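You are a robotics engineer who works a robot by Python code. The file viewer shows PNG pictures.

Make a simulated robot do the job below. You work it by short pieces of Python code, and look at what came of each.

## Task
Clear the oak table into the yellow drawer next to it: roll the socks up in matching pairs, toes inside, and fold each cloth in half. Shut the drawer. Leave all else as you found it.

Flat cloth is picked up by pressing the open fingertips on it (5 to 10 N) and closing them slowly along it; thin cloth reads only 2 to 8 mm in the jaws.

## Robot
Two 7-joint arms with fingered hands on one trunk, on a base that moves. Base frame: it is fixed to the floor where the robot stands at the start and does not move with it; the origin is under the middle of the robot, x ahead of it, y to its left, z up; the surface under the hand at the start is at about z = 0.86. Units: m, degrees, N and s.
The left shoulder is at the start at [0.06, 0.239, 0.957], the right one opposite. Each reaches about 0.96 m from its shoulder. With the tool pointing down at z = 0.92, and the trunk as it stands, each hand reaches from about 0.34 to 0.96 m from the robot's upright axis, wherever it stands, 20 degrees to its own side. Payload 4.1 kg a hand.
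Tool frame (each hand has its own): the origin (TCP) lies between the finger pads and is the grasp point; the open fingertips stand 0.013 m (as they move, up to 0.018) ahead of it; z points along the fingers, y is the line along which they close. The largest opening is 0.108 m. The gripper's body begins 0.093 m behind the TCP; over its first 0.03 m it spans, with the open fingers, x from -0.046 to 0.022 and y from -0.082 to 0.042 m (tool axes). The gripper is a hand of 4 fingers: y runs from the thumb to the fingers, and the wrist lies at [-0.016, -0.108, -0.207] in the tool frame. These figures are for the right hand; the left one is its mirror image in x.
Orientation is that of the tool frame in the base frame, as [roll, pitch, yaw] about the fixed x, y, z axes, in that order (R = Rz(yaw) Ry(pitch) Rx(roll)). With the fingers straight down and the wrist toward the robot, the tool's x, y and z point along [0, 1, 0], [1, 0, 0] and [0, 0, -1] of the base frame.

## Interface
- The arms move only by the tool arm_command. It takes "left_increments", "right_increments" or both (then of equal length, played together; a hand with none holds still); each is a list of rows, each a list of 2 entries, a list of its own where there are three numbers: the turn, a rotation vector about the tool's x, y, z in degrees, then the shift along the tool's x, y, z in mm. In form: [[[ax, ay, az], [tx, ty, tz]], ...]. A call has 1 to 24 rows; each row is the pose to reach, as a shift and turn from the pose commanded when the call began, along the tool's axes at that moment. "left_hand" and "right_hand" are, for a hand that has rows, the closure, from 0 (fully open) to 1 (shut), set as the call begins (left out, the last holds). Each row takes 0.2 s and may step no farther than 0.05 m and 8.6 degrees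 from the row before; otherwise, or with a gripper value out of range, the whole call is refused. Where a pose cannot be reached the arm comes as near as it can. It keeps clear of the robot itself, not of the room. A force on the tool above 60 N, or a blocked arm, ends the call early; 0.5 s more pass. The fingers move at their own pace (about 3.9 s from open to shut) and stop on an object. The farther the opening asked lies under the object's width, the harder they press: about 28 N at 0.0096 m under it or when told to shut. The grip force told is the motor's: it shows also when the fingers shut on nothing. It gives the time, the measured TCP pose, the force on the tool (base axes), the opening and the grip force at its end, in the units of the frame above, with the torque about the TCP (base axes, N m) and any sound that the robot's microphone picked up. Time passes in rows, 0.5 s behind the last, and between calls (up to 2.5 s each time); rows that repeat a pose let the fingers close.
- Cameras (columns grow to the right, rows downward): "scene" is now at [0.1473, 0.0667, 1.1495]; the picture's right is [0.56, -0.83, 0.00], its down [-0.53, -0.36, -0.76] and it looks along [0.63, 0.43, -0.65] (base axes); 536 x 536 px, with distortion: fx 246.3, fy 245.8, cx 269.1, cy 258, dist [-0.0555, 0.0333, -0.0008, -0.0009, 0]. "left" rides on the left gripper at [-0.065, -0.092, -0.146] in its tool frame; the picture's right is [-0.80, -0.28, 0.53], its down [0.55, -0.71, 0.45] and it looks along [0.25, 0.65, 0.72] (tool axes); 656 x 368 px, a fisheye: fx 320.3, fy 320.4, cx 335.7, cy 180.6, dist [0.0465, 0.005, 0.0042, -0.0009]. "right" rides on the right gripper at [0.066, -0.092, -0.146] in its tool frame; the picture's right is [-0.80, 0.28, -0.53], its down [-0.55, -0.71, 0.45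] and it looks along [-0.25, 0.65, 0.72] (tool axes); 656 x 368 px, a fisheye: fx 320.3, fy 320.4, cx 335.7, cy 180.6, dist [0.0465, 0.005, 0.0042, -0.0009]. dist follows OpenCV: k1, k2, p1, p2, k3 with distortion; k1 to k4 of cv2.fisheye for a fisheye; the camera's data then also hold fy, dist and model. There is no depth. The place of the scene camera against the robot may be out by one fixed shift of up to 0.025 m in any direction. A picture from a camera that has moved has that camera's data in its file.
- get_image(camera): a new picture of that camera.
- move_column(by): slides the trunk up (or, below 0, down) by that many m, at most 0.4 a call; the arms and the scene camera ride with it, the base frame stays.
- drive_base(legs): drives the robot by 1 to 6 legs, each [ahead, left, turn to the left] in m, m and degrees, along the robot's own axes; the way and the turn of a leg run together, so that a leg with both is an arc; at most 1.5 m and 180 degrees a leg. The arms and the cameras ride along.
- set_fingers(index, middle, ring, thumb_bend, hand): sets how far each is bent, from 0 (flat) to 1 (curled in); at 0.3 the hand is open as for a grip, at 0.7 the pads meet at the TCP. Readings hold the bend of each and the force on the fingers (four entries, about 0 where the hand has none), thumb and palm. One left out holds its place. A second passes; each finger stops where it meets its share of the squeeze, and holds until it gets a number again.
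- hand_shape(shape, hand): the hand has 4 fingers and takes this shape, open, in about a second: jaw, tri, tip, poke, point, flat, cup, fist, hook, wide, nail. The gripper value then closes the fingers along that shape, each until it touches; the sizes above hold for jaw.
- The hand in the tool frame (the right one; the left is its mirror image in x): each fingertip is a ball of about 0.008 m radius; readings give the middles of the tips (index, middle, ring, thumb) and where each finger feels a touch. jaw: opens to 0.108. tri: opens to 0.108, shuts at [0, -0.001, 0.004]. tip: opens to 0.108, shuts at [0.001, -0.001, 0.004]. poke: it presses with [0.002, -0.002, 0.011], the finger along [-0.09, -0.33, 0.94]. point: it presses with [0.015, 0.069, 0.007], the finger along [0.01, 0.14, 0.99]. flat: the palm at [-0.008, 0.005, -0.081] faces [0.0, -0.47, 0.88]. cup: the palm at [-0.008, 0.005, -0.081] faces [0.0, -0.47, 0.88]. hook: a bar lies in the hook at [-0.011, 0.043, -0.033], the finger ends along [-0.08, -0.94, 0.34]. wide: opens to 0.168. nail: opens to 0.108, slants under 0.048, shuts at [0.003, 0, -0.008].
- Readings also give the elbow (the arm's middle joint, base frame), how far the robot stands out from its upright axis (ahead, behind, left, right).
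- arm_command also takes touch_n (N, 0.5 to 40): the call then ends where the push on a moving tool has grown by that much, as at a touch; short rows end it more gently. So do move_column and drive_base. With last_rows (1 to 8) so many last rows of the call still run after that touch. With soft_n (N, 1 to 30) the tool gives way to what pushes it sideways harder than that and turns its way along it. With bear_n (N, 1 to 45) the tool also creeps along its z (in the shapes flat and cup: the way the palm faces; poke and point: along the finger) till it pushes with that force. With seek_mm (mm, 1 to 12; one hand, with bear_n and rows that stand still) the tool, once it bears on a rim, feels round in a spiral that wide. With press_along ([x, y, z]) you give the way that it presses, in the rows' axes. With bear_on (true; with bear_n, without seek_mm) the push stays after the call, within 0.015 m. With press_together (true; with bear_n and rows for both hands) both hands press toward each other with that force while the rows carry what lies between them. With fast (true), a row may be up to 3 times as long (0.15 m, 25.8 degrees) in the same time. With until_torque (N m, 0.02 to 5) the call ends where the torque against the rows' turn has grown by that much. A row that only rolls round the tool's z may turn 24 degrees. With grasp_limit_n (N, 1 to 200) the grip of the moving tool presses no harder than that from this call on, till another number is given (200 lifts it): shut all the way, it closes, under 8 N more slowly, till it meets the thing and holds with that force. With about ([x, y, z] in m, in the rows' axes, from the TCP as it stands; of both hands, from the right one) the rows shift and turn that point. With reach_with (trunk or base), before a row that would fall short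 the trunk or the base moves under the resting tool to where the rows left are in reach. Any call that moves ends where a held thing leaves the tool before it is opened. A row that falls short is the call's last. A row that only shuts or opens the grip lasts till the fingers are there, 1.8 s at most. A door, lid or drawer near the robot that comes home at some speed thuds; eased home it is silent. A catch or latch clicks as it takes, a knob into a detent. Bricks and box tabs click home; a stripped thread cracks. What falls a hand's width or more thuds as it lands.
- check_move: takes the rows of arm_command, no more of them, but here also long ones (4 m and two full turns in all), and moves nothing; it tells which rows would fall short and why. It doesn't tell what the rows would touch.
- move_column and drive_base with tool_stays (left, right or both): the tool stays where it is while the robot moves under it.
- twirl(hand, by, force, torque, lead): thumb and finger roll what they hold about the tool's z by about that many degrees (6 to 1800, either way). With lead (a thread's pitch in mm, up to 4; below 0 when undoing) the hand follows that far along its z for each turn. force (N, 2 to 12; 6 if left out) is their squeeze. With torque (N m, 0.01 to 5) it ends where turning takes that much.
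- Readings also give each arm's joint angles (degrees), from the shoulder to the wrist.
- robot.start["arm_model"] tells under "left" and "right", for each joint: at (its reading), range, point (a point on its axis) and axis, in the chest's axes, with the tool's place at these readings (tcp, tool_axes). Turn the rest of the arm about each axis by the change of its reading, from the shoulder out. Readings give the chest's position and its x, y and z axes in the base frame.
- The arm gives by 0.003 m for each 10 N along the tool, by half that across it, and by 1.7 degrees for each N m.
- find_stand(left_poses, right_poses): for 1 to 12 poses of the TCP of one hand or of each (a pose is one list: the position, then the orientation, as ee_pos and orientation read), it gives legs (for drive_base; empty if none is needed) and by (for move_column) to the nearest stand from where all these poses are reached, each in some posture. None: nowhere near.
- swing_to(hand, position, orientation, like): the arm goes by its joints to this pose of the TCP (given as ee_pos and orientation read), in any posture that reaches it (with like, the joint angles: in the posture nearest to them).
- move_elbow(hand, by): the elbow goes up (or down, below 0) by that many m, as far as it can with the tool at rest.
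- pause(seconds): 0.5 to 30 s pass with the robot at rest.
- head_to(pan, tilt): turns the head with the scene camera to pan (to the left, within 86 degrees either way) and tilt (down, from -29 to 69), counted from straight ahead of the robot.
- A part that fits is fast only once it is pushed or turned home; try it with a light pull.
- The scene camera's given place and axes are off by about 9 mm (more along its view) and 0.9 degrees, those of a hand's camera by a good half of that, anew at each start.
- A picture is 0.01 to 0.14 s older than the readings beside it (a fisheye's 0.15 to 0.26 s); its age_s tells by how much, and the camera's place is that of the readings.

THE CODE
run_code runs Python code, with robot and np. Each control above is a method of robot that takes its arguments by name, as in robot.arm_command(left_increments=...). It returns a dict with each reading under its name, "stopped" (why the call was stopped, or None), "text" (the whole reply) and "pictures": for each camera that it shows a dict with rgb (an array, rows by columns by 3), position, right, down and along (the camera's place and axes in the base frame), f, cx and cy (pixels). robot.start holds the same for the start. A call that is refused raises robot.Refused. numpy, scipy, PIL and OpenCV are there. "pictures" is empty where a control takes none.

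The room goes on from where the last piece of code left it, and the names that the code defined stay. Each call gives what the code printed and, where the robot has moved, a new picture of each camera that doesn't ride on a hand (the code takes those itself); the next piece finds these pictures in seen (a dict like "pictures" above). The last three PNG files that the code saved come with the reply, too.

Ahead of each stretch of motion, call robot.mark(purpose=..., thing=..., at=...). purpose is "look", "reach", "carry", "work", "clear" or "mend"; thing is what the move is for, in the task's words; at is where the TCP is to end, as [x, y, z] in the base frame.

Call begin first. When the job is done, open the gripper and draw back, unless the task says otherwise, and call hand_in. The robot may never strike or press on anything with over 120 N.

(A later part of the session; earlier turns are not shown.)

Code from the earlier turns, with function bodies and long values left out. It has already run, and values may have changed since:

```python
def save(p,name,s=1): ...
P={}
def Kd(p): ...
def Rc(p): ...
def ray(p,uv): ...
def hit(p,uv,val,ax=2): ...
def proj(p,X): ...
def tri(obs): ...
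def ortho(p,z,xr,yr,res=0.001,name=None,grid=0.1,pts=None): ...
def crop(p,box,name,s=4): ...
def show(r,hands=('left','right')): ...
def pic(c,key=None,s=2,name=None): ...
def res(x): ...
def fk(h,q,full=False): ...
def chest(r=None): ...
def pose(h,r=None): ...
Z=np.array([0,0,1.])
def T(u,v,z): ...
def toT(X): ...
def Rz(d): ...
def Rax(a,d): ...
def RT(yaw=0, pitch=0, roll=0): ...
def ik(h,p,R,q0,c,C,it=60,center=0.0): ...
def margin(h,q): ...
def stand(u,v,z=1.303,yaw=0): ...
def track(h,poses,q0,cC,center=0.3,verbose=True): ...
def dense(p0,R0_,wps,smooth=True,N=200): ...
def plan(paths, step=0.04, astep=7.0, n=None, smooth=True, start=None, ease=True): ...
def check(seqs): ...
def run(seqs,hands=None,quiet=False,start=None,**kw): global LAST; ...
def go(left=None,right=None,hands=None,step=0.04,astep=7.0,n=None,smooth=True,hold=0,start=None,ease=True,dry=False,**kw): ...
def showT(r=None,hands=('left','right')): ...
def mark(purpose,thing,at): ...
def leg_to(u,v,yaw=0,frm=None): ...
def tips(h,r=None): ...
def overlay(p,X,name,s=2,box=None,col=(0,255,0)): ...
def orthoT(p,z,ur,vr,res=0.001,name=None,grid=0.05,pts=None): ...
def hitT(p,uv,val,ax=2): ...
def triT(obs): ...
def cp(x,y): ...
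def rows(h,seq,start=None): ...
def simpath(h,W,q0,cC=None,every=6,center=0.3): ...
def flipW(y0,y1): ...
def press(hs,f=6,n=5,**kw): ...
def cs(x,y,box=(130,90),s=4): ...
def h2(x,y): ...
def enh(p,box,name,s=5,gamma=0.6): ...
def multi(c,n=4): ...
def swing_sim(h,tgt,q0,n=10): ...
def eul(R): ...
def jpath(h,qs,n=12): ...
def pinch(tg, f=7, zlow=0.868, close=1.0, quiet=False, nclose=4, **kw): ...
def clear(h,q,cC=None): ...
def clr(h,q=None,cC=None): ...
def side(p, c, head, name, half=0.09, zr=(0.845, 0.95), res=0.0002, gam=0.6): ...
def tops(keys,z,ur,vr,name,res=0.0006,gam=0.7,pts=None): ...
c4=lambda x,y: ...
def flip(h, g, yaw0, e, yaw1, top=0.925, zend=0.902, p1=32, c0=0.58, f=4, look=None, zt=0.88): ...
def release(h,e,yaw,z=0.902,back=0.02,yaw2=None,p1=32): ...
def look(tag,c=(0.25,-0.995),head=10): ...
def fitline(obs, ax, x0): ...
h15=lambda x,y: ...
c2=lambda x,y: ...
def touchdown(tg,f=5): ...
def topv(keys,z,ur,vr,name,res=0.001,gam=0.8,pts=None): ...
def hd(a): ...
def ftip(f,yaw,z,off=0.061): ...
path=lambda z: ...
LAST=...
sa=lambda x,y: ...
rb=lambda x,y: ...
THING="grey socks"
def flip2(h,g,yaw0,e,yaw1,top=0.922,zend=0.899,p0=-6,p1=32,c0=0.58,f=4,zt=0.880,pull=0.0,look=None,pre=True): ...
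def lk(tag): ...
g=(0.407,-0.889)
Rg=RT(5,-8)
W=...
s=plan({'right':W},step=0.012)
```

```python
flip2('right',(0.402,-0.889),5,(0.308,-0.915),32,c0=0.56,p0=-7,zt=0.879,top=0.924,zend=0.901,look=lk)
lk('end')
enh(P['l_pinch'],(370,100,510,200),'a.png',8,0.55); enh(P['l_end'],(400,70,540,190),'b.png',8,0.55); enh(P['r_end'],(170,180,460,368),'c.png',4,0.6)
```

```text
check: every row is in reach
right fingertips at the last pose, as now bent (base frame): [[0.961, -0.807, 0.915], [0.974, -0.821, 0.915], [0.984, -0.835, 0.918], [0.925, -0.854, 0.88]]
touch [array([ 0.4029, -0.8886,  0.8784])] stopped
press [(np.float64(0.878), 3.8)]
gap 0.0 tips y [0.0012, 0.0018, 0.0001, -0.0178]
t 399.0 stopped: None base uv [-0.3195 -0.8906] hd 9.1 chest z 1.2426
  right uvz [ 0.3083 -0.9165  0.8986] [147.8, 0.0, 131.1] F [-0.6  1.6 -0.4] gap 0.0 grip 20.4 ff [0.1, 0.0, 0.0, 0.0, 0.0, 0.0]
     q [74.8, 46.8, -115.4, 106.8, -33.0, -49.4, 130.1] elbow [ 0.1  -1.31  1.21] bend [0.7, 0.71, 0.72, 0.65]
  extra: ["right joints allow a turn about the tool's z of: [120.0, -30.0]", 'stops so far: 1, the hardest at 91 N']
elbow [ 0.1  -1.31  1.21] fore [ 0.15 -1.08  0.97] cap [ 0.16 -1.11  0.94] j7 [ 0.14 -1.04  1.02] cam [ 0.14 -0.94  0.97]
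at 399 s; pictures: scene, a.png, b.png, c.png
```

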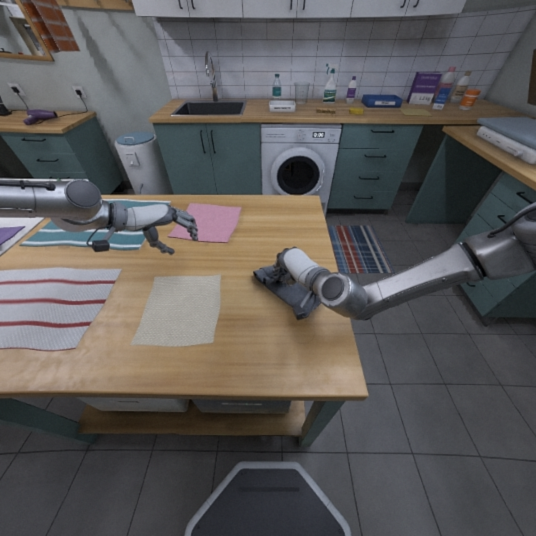

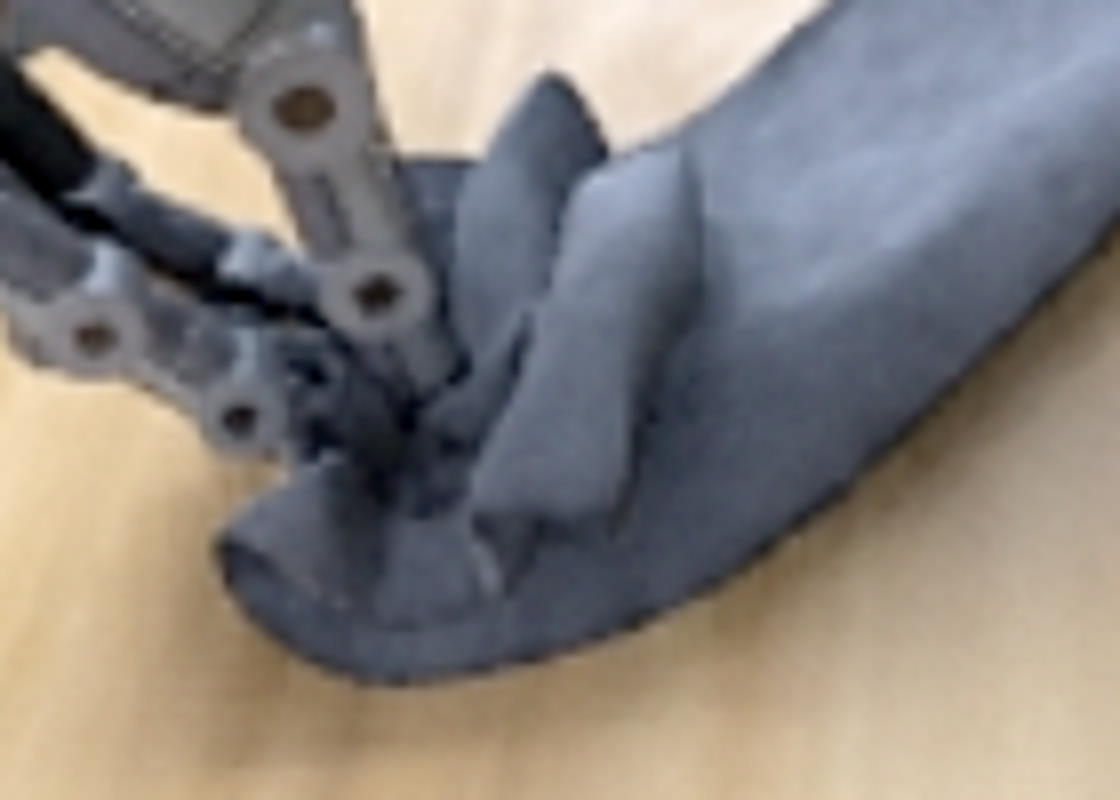

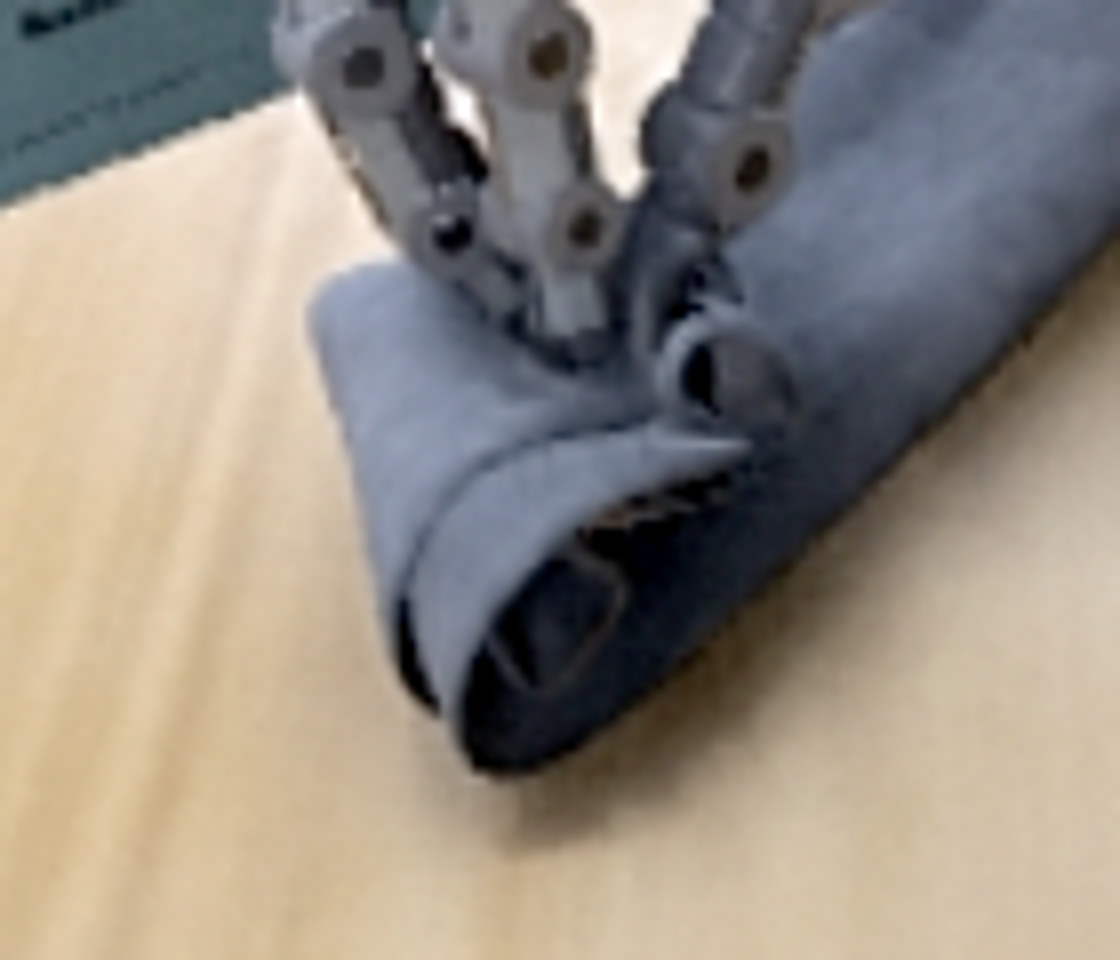

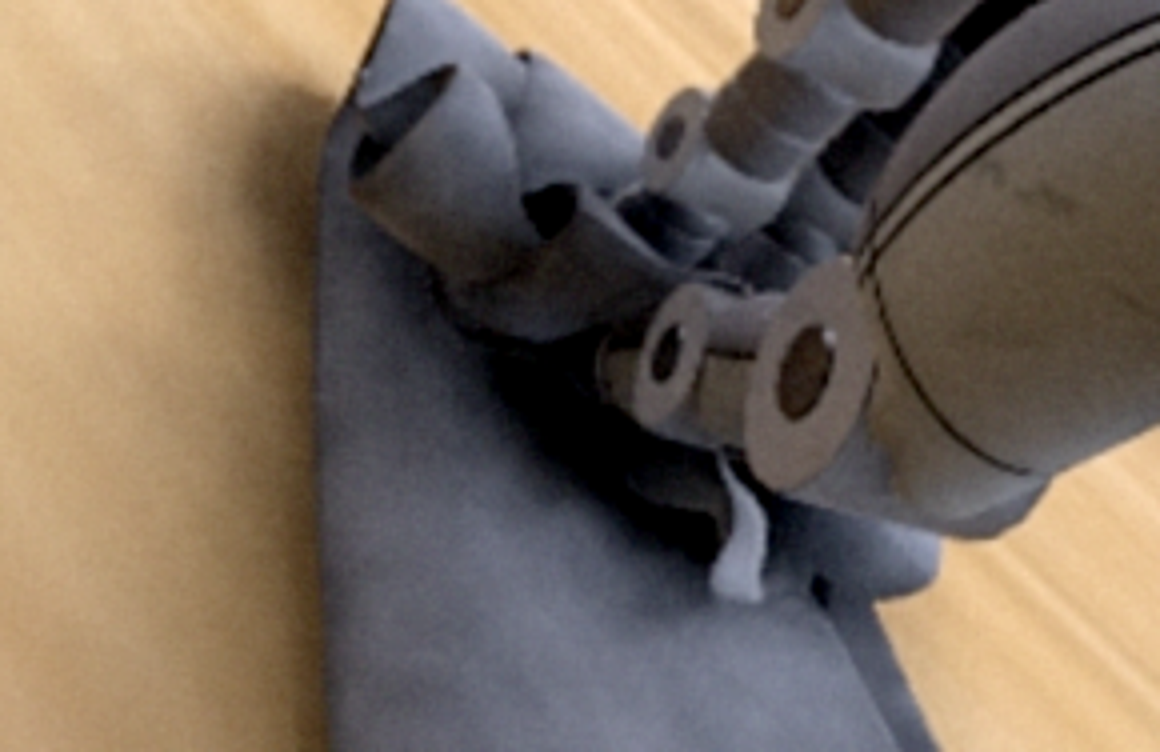

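```python
go(right=[(T(0.302,-0.920,0.896),RT(32,32))],n=2,quiet=True)
release('right',(0.302,-0.920),32,z=0.897,back=0.02,yaw2=36,p1=32)
showT(LAST,['right'])
P['r']=multi('right',3); P['l']=multi('left',4); P['s']=multi('scene',3)
enh(P['r'],(170,160,460,368),'a.png',4,0.6); enh(P['l'],(420,50,580,190),'c.png',7,0.55)
tops(['r','s'],0.875,(0.17,0.39),(-1.05,-0.81),'b.png',res=0.00036)
```

```text
t 403.7 stopped: None base uv [-0.3195 -0.8906] hd 9.1 chest z 1.2439
  right uvz [ 0.3192 -0.9071  0.9313] [-173.8, 0.1, 134.9] F [-1.2 -0.6 -0.4] gap 0.0484 grip 0.0 ff [0.0, 0.1, 0.1, 0.1, 0.1, 0.0]
     q [111.1, 32.4, -139.4, 103.7, 28.8, -14.3, 111.5] elbow [ 0.13 -1.16  1.4 ] bend [0.52, 0.52, 0.52, 0.52]
  extra: ["right joints allow a turn about the tool's z of: [160.0, -120.0]", 'stops so far: 1, the hardest at 91 N']
at 404 s; pictures: scene, a.png, c.png, b.png
```

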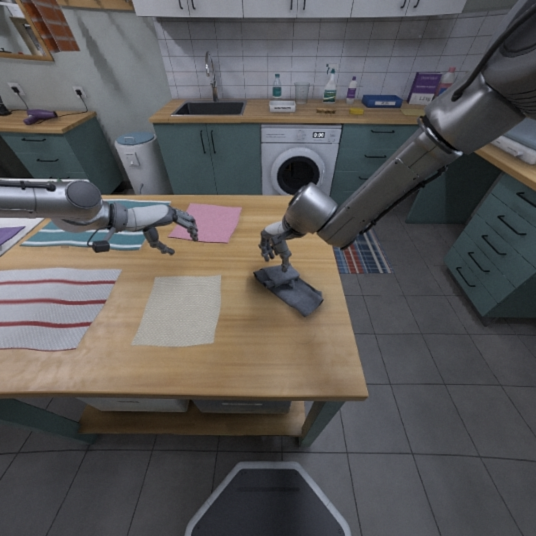

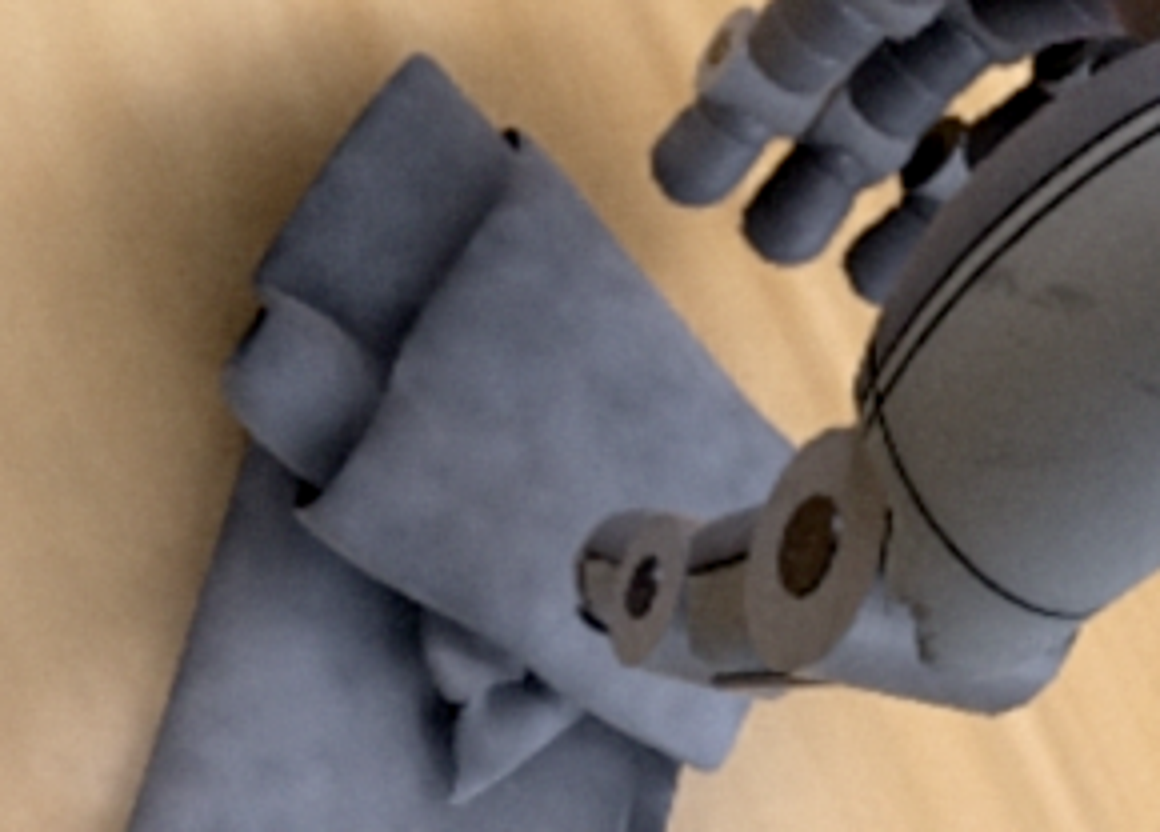

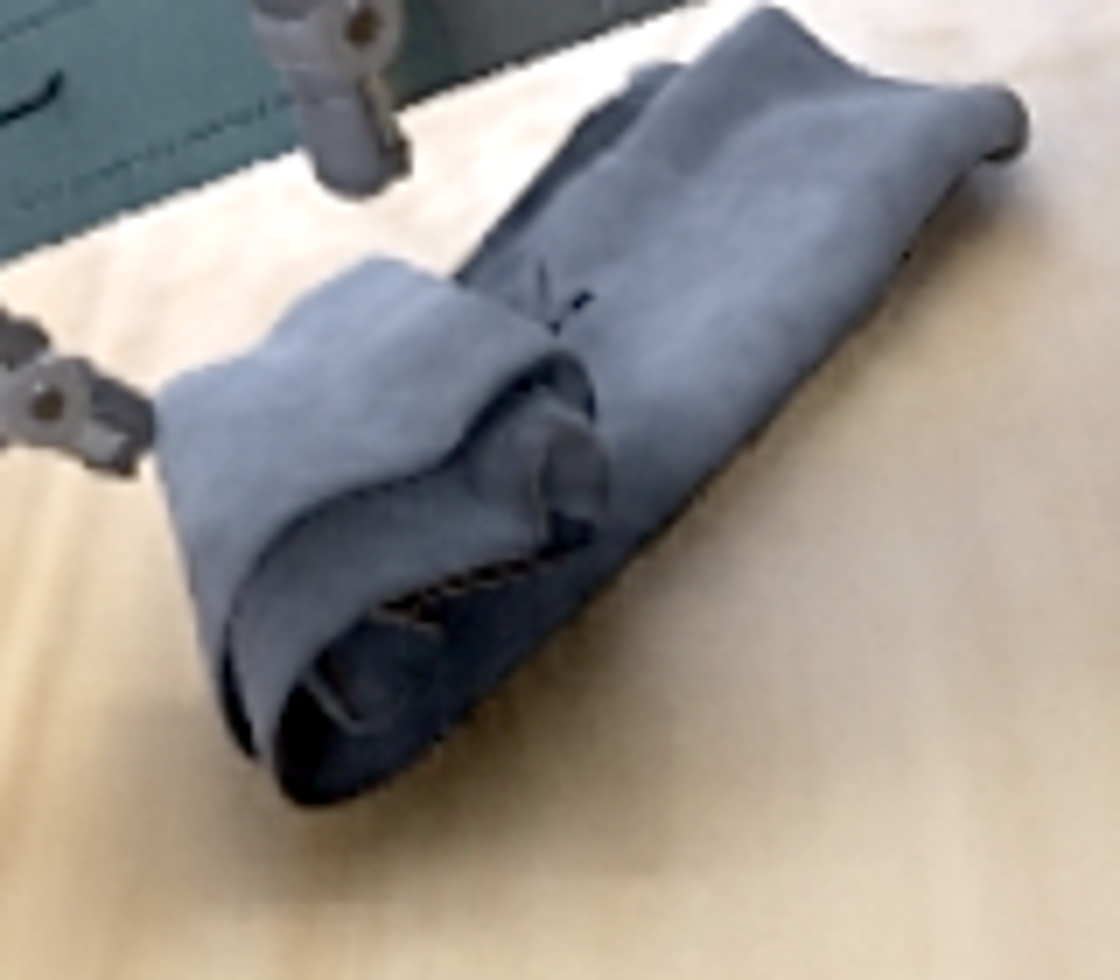

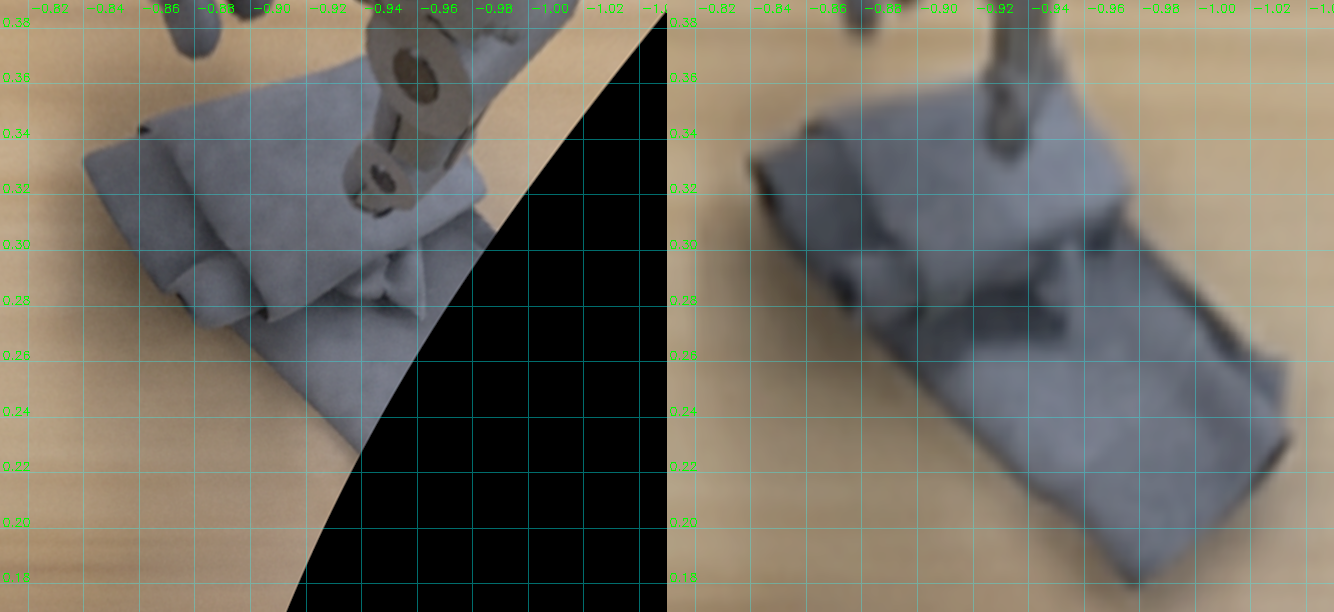

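```python
flip2('right',(0.337,-0.899),26,(0.268,-0.963),52,c0=0.55,p0=-8,zt=0.880,top=0.927,zend=0.905,look=lk)
lk('end')
enh(P['l_pinch'],(420,50,580,190),'a.png',7,0.55); enh(P['l_end'],(440,30,600,170),'b.png',7,0.55); enh(P['r_end'],(170,160,460,368),'c.png',4,0.6)
```

```text
check: every row is in reach
right fingertips at the last pose, as now bent (base frame): [[0.919, -0.86, 0.919], [0.935, -0.869, 0.919], [0.95, -0.878, 0.923], [0.902, -0.914, 0.885]]
touch [array([ 0.3365, -0.8994,  0.881 ])] stopped
press [(np.float64(0.8801), 4.3)]
gap 0.0 tips y [0.0003, 0.002, 0.0022, -0.0213]
t 413.9 stopped: None base uv [-0.3195 -0.8906] hd 9.1 chest z 1.2426
  right uvz [ 0.2683 -0.9635  0.9029] [147.6, 0.2, 150.7] F [-0.3  1.6 -0.7] gap 0.0 grip 20.4 ff [0.0, 0.1, 0.0, 0.0, 0.1, 0.0]
     q [44.7, 58.3, -76.6, 104.5, -49.3, -8.1, 113.9] elbow [-0.01 -1.41  1.11] bend [0.71, 0.71, 0.71, 0.62]
  extra: ["right joints allow a turn about the tool's z of: [140.0, -280.0]", 'stops so far: 1, the hardest at 91 N']
elbow [-0.01 -1.41  1.11] fore [ 0.16 -1.17  0.97] cap [ 0.17 -1.19  0.93] j7 [ 0.15 -1.13  1.02] cam [ 0.12 -1.05  0.98]
at 414 s; pictures: scene, a.png, b.png, c.png
```

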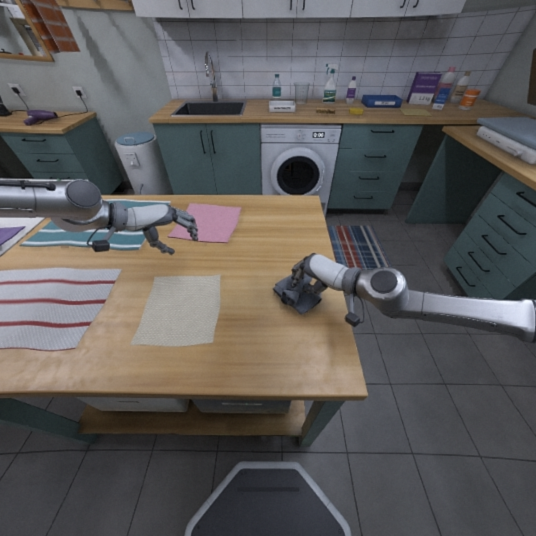

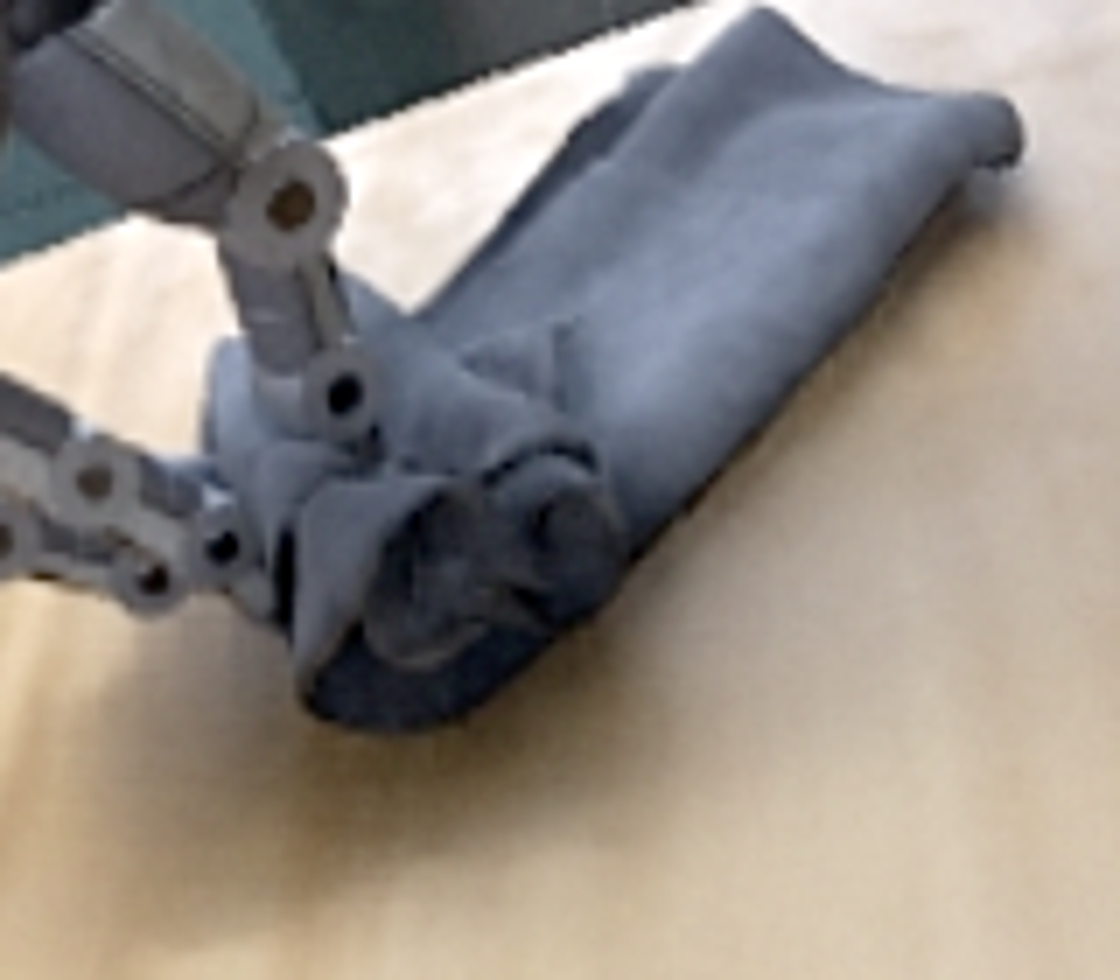

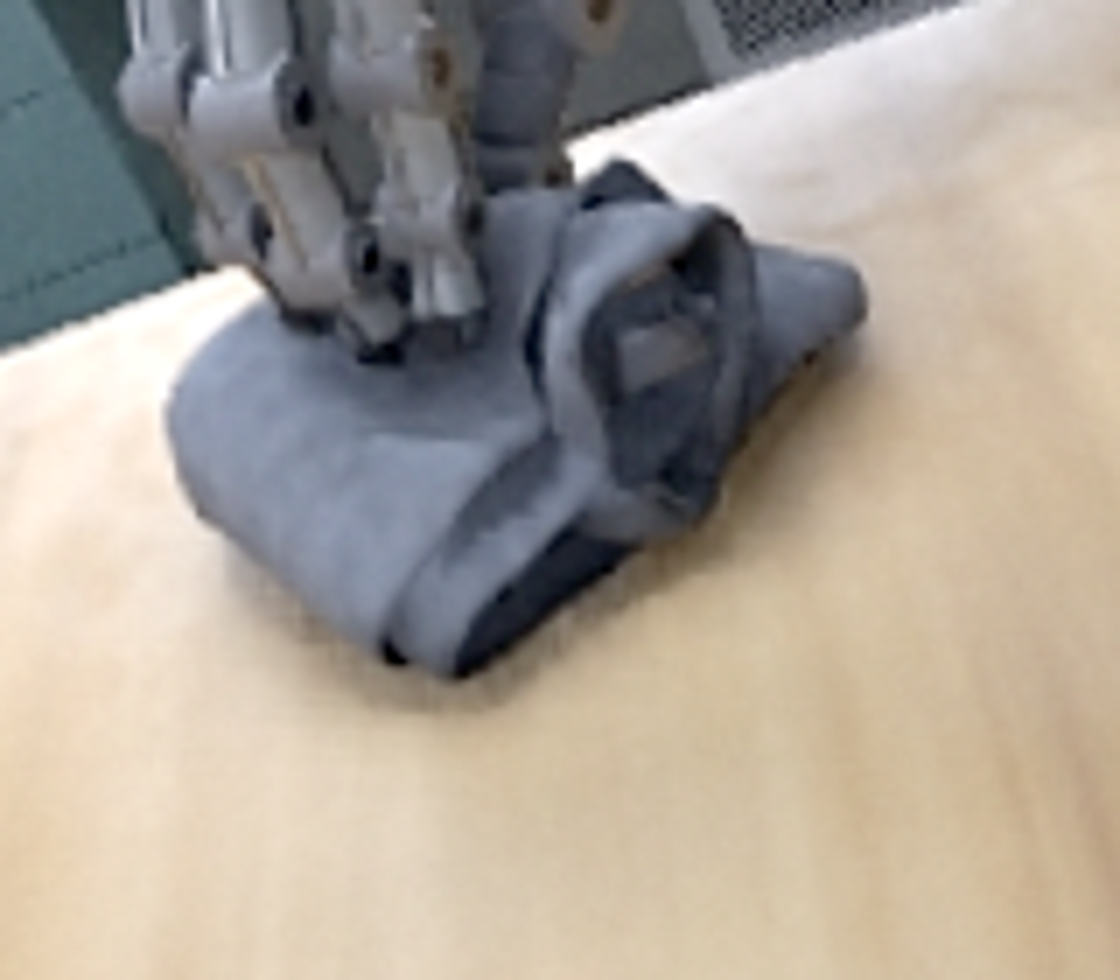

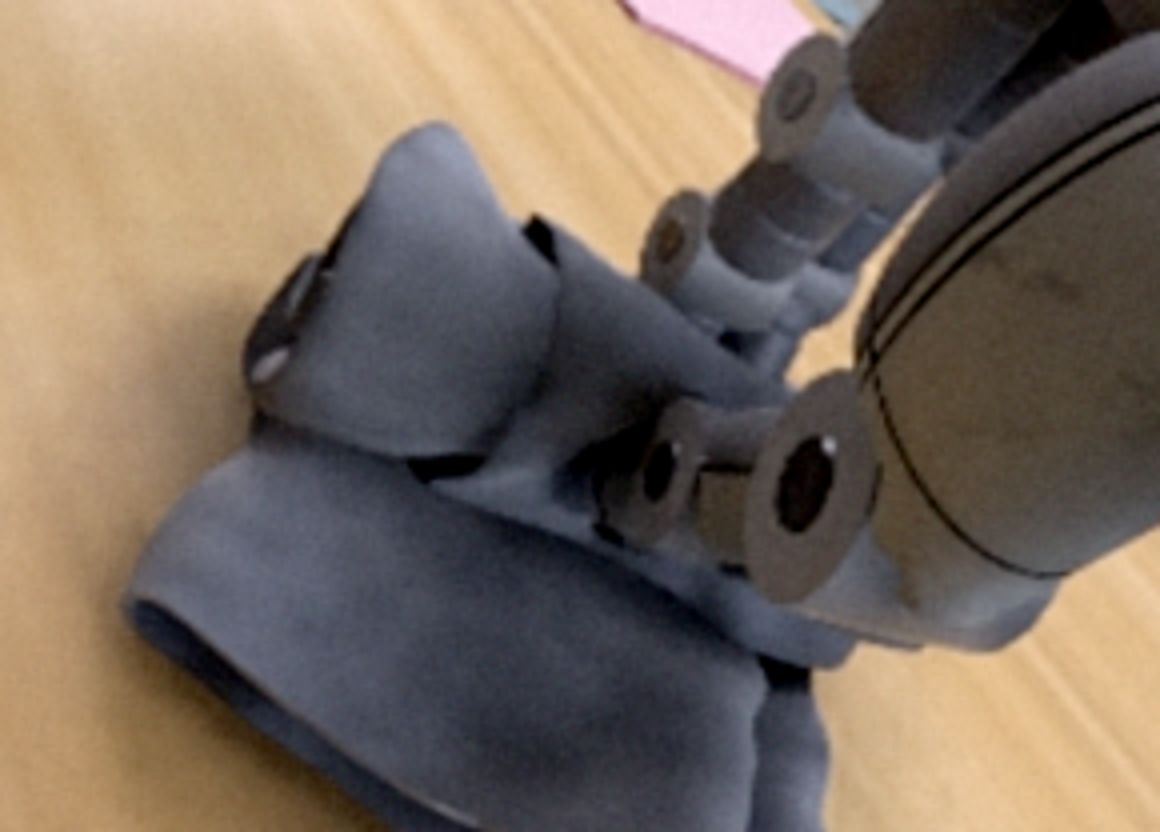

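```python
release('right',(0.268,-0.963),52,z=0.903,back=0.022,yaw2=48,p1=32)
showT(LAST,['right'])
P['r']=multi('right',3); P['l']=multi('left',4); P['s']=multi('scene',3)
enh(P['r'],(170,160,460,368),'a.png',4,0.6); enh(P['l'],(440,30,600,170),'c.png',7,0.55)
tops(['r','s'],0.878,(0.15,0.37),(-1.08,-0.84),'b.png',res=0.00036)
```

```text
t 417.1 stopped: None base uv [-0.3195 -0.8906] hd 9.1 chest z 1.2422
  right uvz [ 0.2819 -0.9458  0.9385] [-174.0, 0.2, 147.0] F [-1.1 -0.2  1. ] gap 0.0488 grip 0.1 ff [0.0, 0.1, 0.1, 0.0, 0.1, 0.0]
     q [112.0, 39.1, -143.0, 105.6, -1.5, -5.5, 125.8] elbow [ 0.11 -1.21  1.42] bend [0.52, 0.52, 0.52, 0.51]
  extra: ["right joints allow a turn about the tool's z of: [170.0, -340.0]", 'stops so far: 1, the hardest at 91 N']
at 417 s; pictures: scene, a.png, c.png, b.png
```

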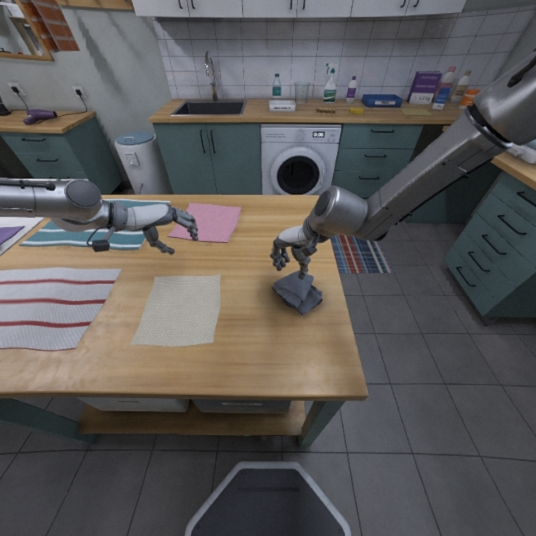

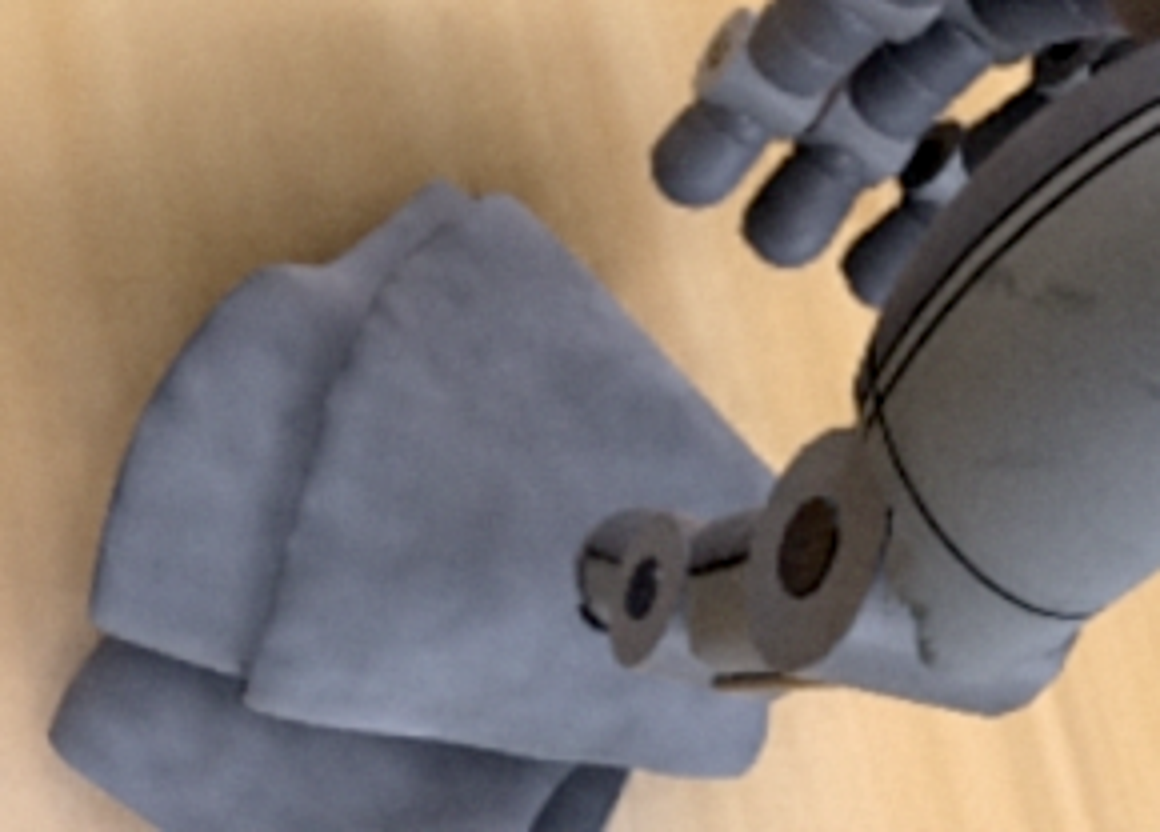

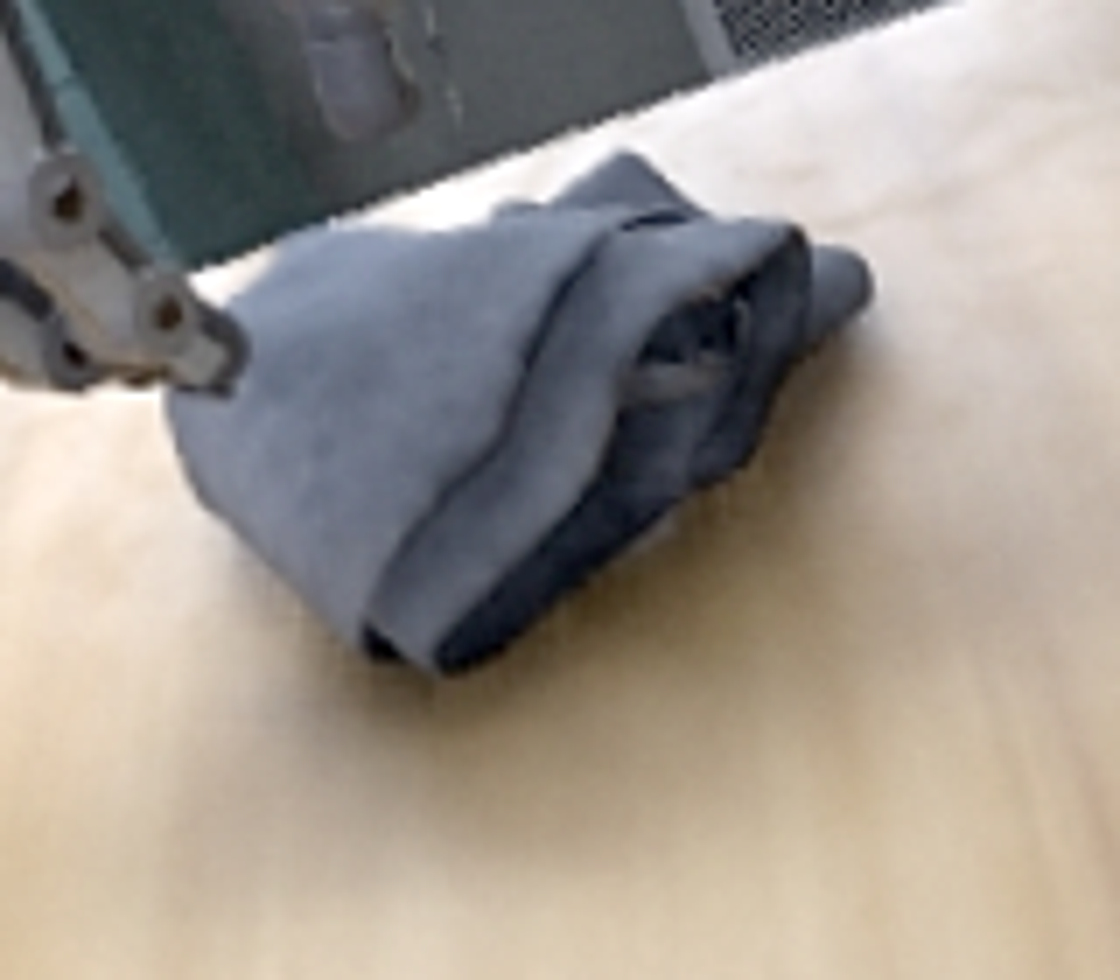

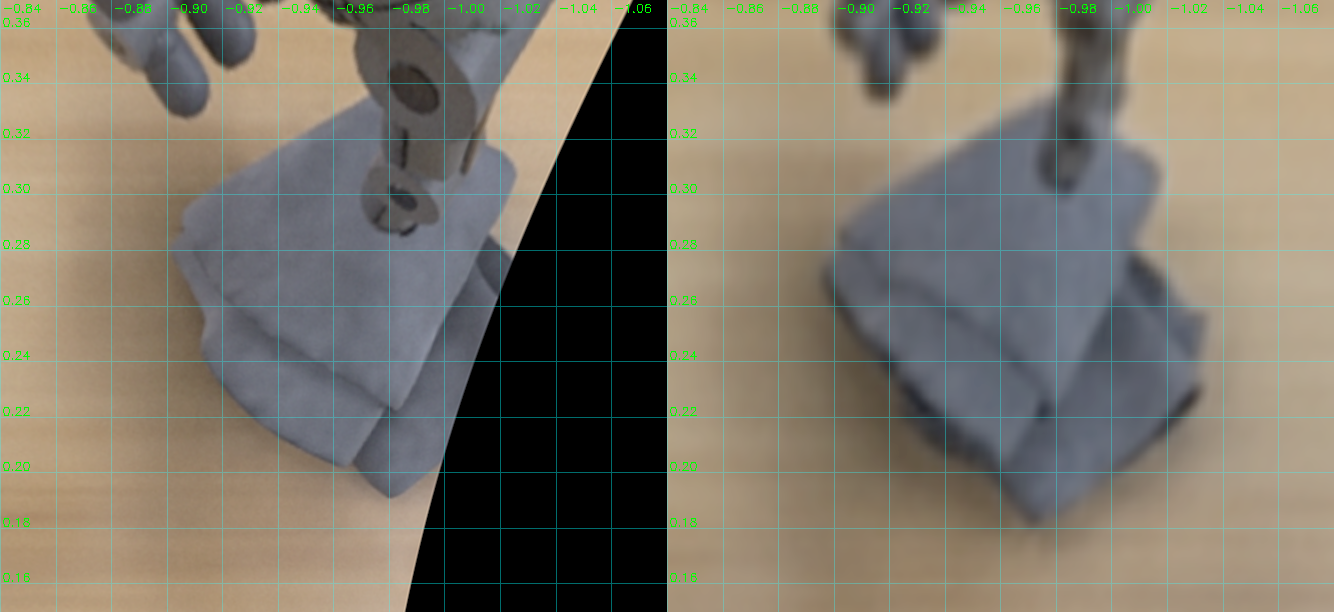

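```python
G=T(0.287,-0.945,0.881); Rg=RT(40,-10)
mark("work",THING,G)
s=plan({'right':[(G+0.035*Z,Rg),(G,Rg),(T(0.28,-0.951,0.93),RT(42,0)),(T(0.27,-0.96,1.005),RT(44,8))]},step=0.02)
if 'every row' in check(s):
    go(right=[(G+0.035*Z,Rg),(G+0.012*Z,Rg)],hands={'right':0.5},step=0.012,quiet=True)
    pinch({'right':(G,Rg)},f=4,quiet=True)
    print('gap',LAST['right_finger_gap'],'tips y',[t[1] for t in LAST['right_fingertips']])
    lk('pinch'); enh(P['l_pinch'],(440,30,600,170),'a.png',7,0.55); enh(P['r_pinch'],(170,160,460,368),'c.png',4,0.6)
```

```text
check: every row is in reach
right fingertips at the last pose, as now bent (base frame): [[0.926, -0.853, 1.004], [0.941, -0.865, 1.005], [0.955, -0.876, 1.009], [0.897, -0.911, 0.997]]
touch [array([ 0.2878, -0.9444,  0.8825])] stopped
press [(np.float64(0.8828), 3.6)]
gap 0.0 tips y [-0.0014, 0.0007, 0.0016, -0.0265]
at 426 s; pictures: scene, a.png, c.png
```

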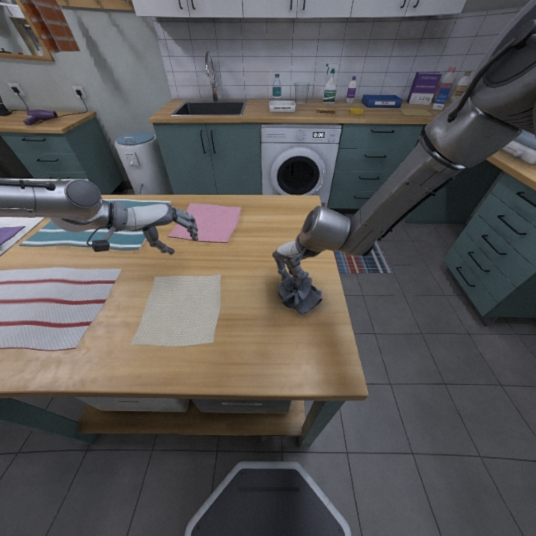

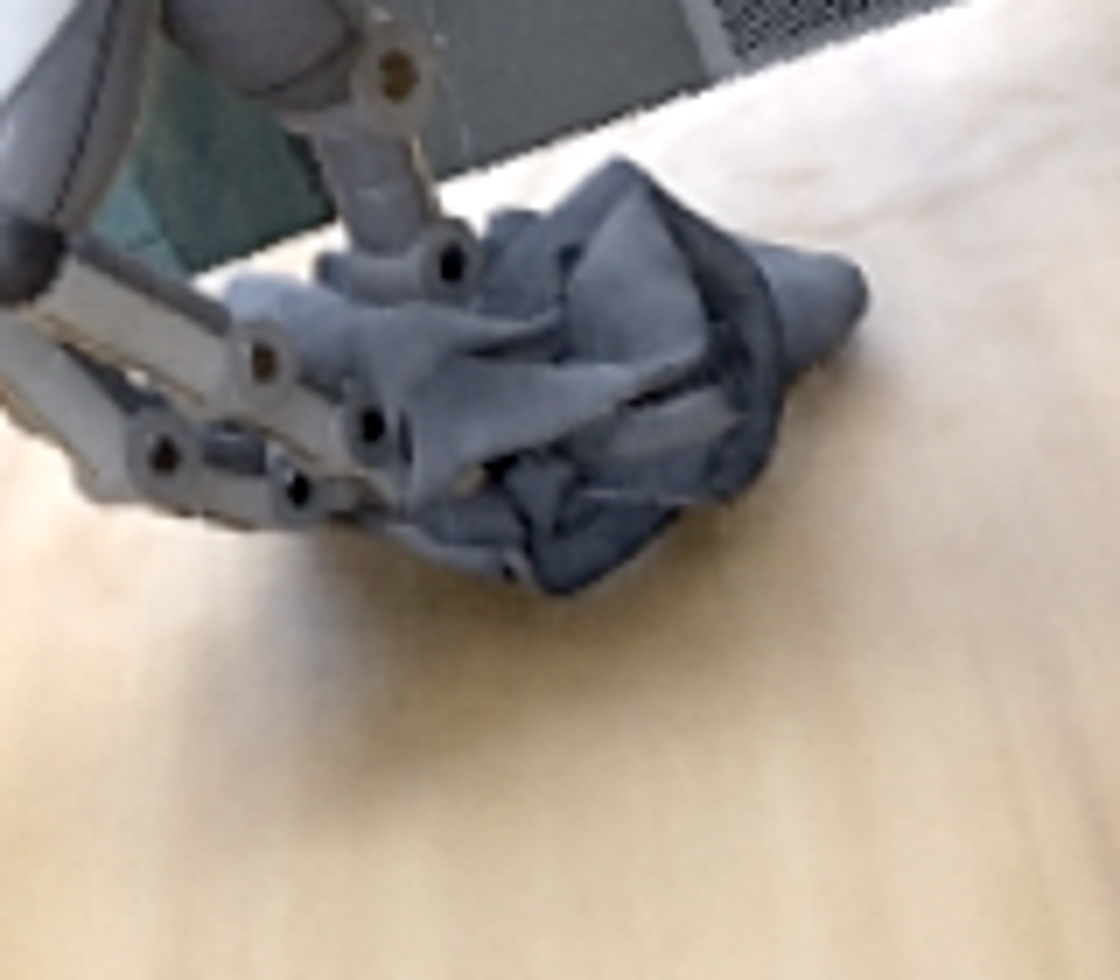

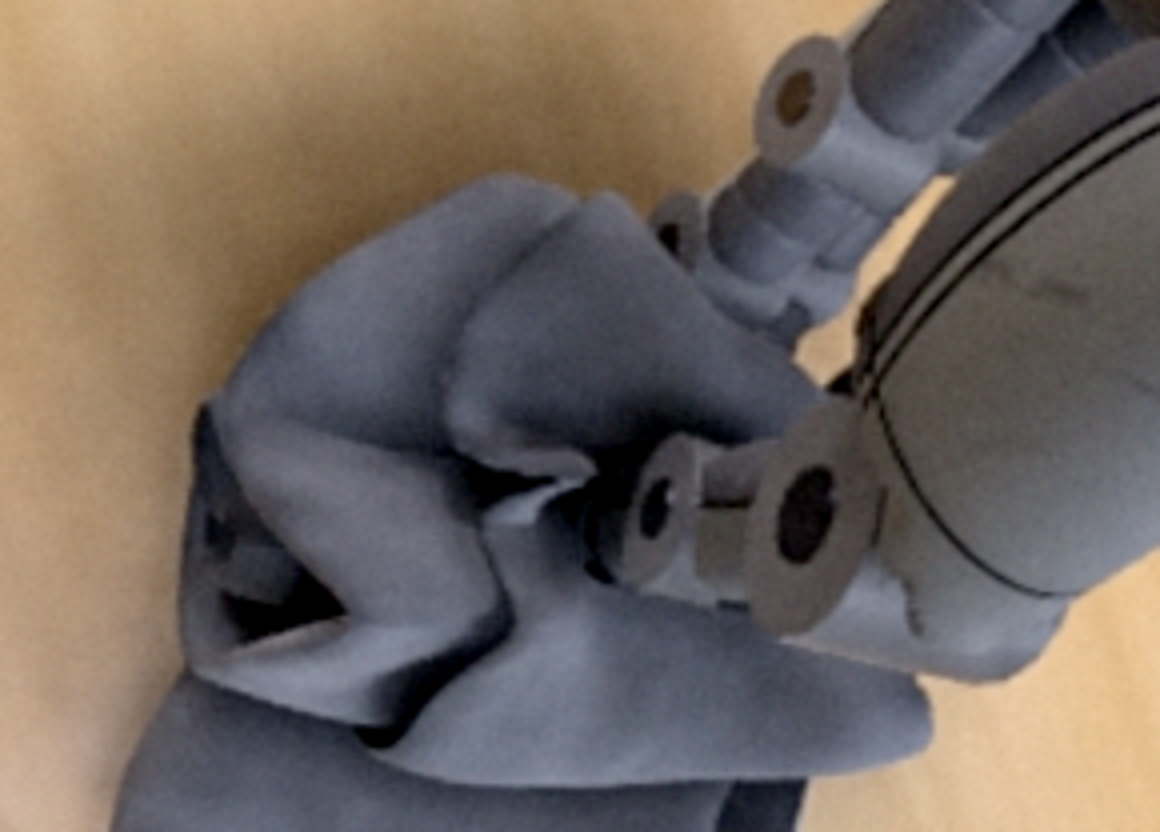

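```python
mark("work",THING,T(0.27,-0.96,1.0))
go(right=[(T(0.28,-0.951,0.93),RT(42,0)),(T(0.268,-0.962,1.0),RT(44,8))],step=0.014)
lk('up'); P['s']=multi('scene',3)
enh(P['l_up'],(440,0,600,130),'a.png',7,0.55); enh(P['r_up'],(170,160,460,368),'c.png',4,0.6); enh(P['s'],(260,240,350,330),'b.png',10,0.6)
```

```text
t 428.1 stopped: None base uv [-0.3195 -0.8906] hd 9.1 chest z 1.2431
  right uvz [ 0.2672 -0.9622  0.9978] [171.9, 0.2, 142.9] F [-1.2  1.  -0.5] gap 0.0 grip 19.8 ff [0.0, 0.0, 0.1, 0.0, 0.0, 0.0]
     q [109.5, 54.5, -136.0, 118.3, -10.1, -19.1, 125.4] elbow [ 0.08 -1.3   1.42] bend [0.71, 0.71, 0.71, 0.6]
  extra: ["right joints allow a turn about the tool's z of: [110.0, -360.0]", 'stops so far: 1, the hardest at 91 N']
at 429 s; pictures: scene, a.png, c.png, b.png
```

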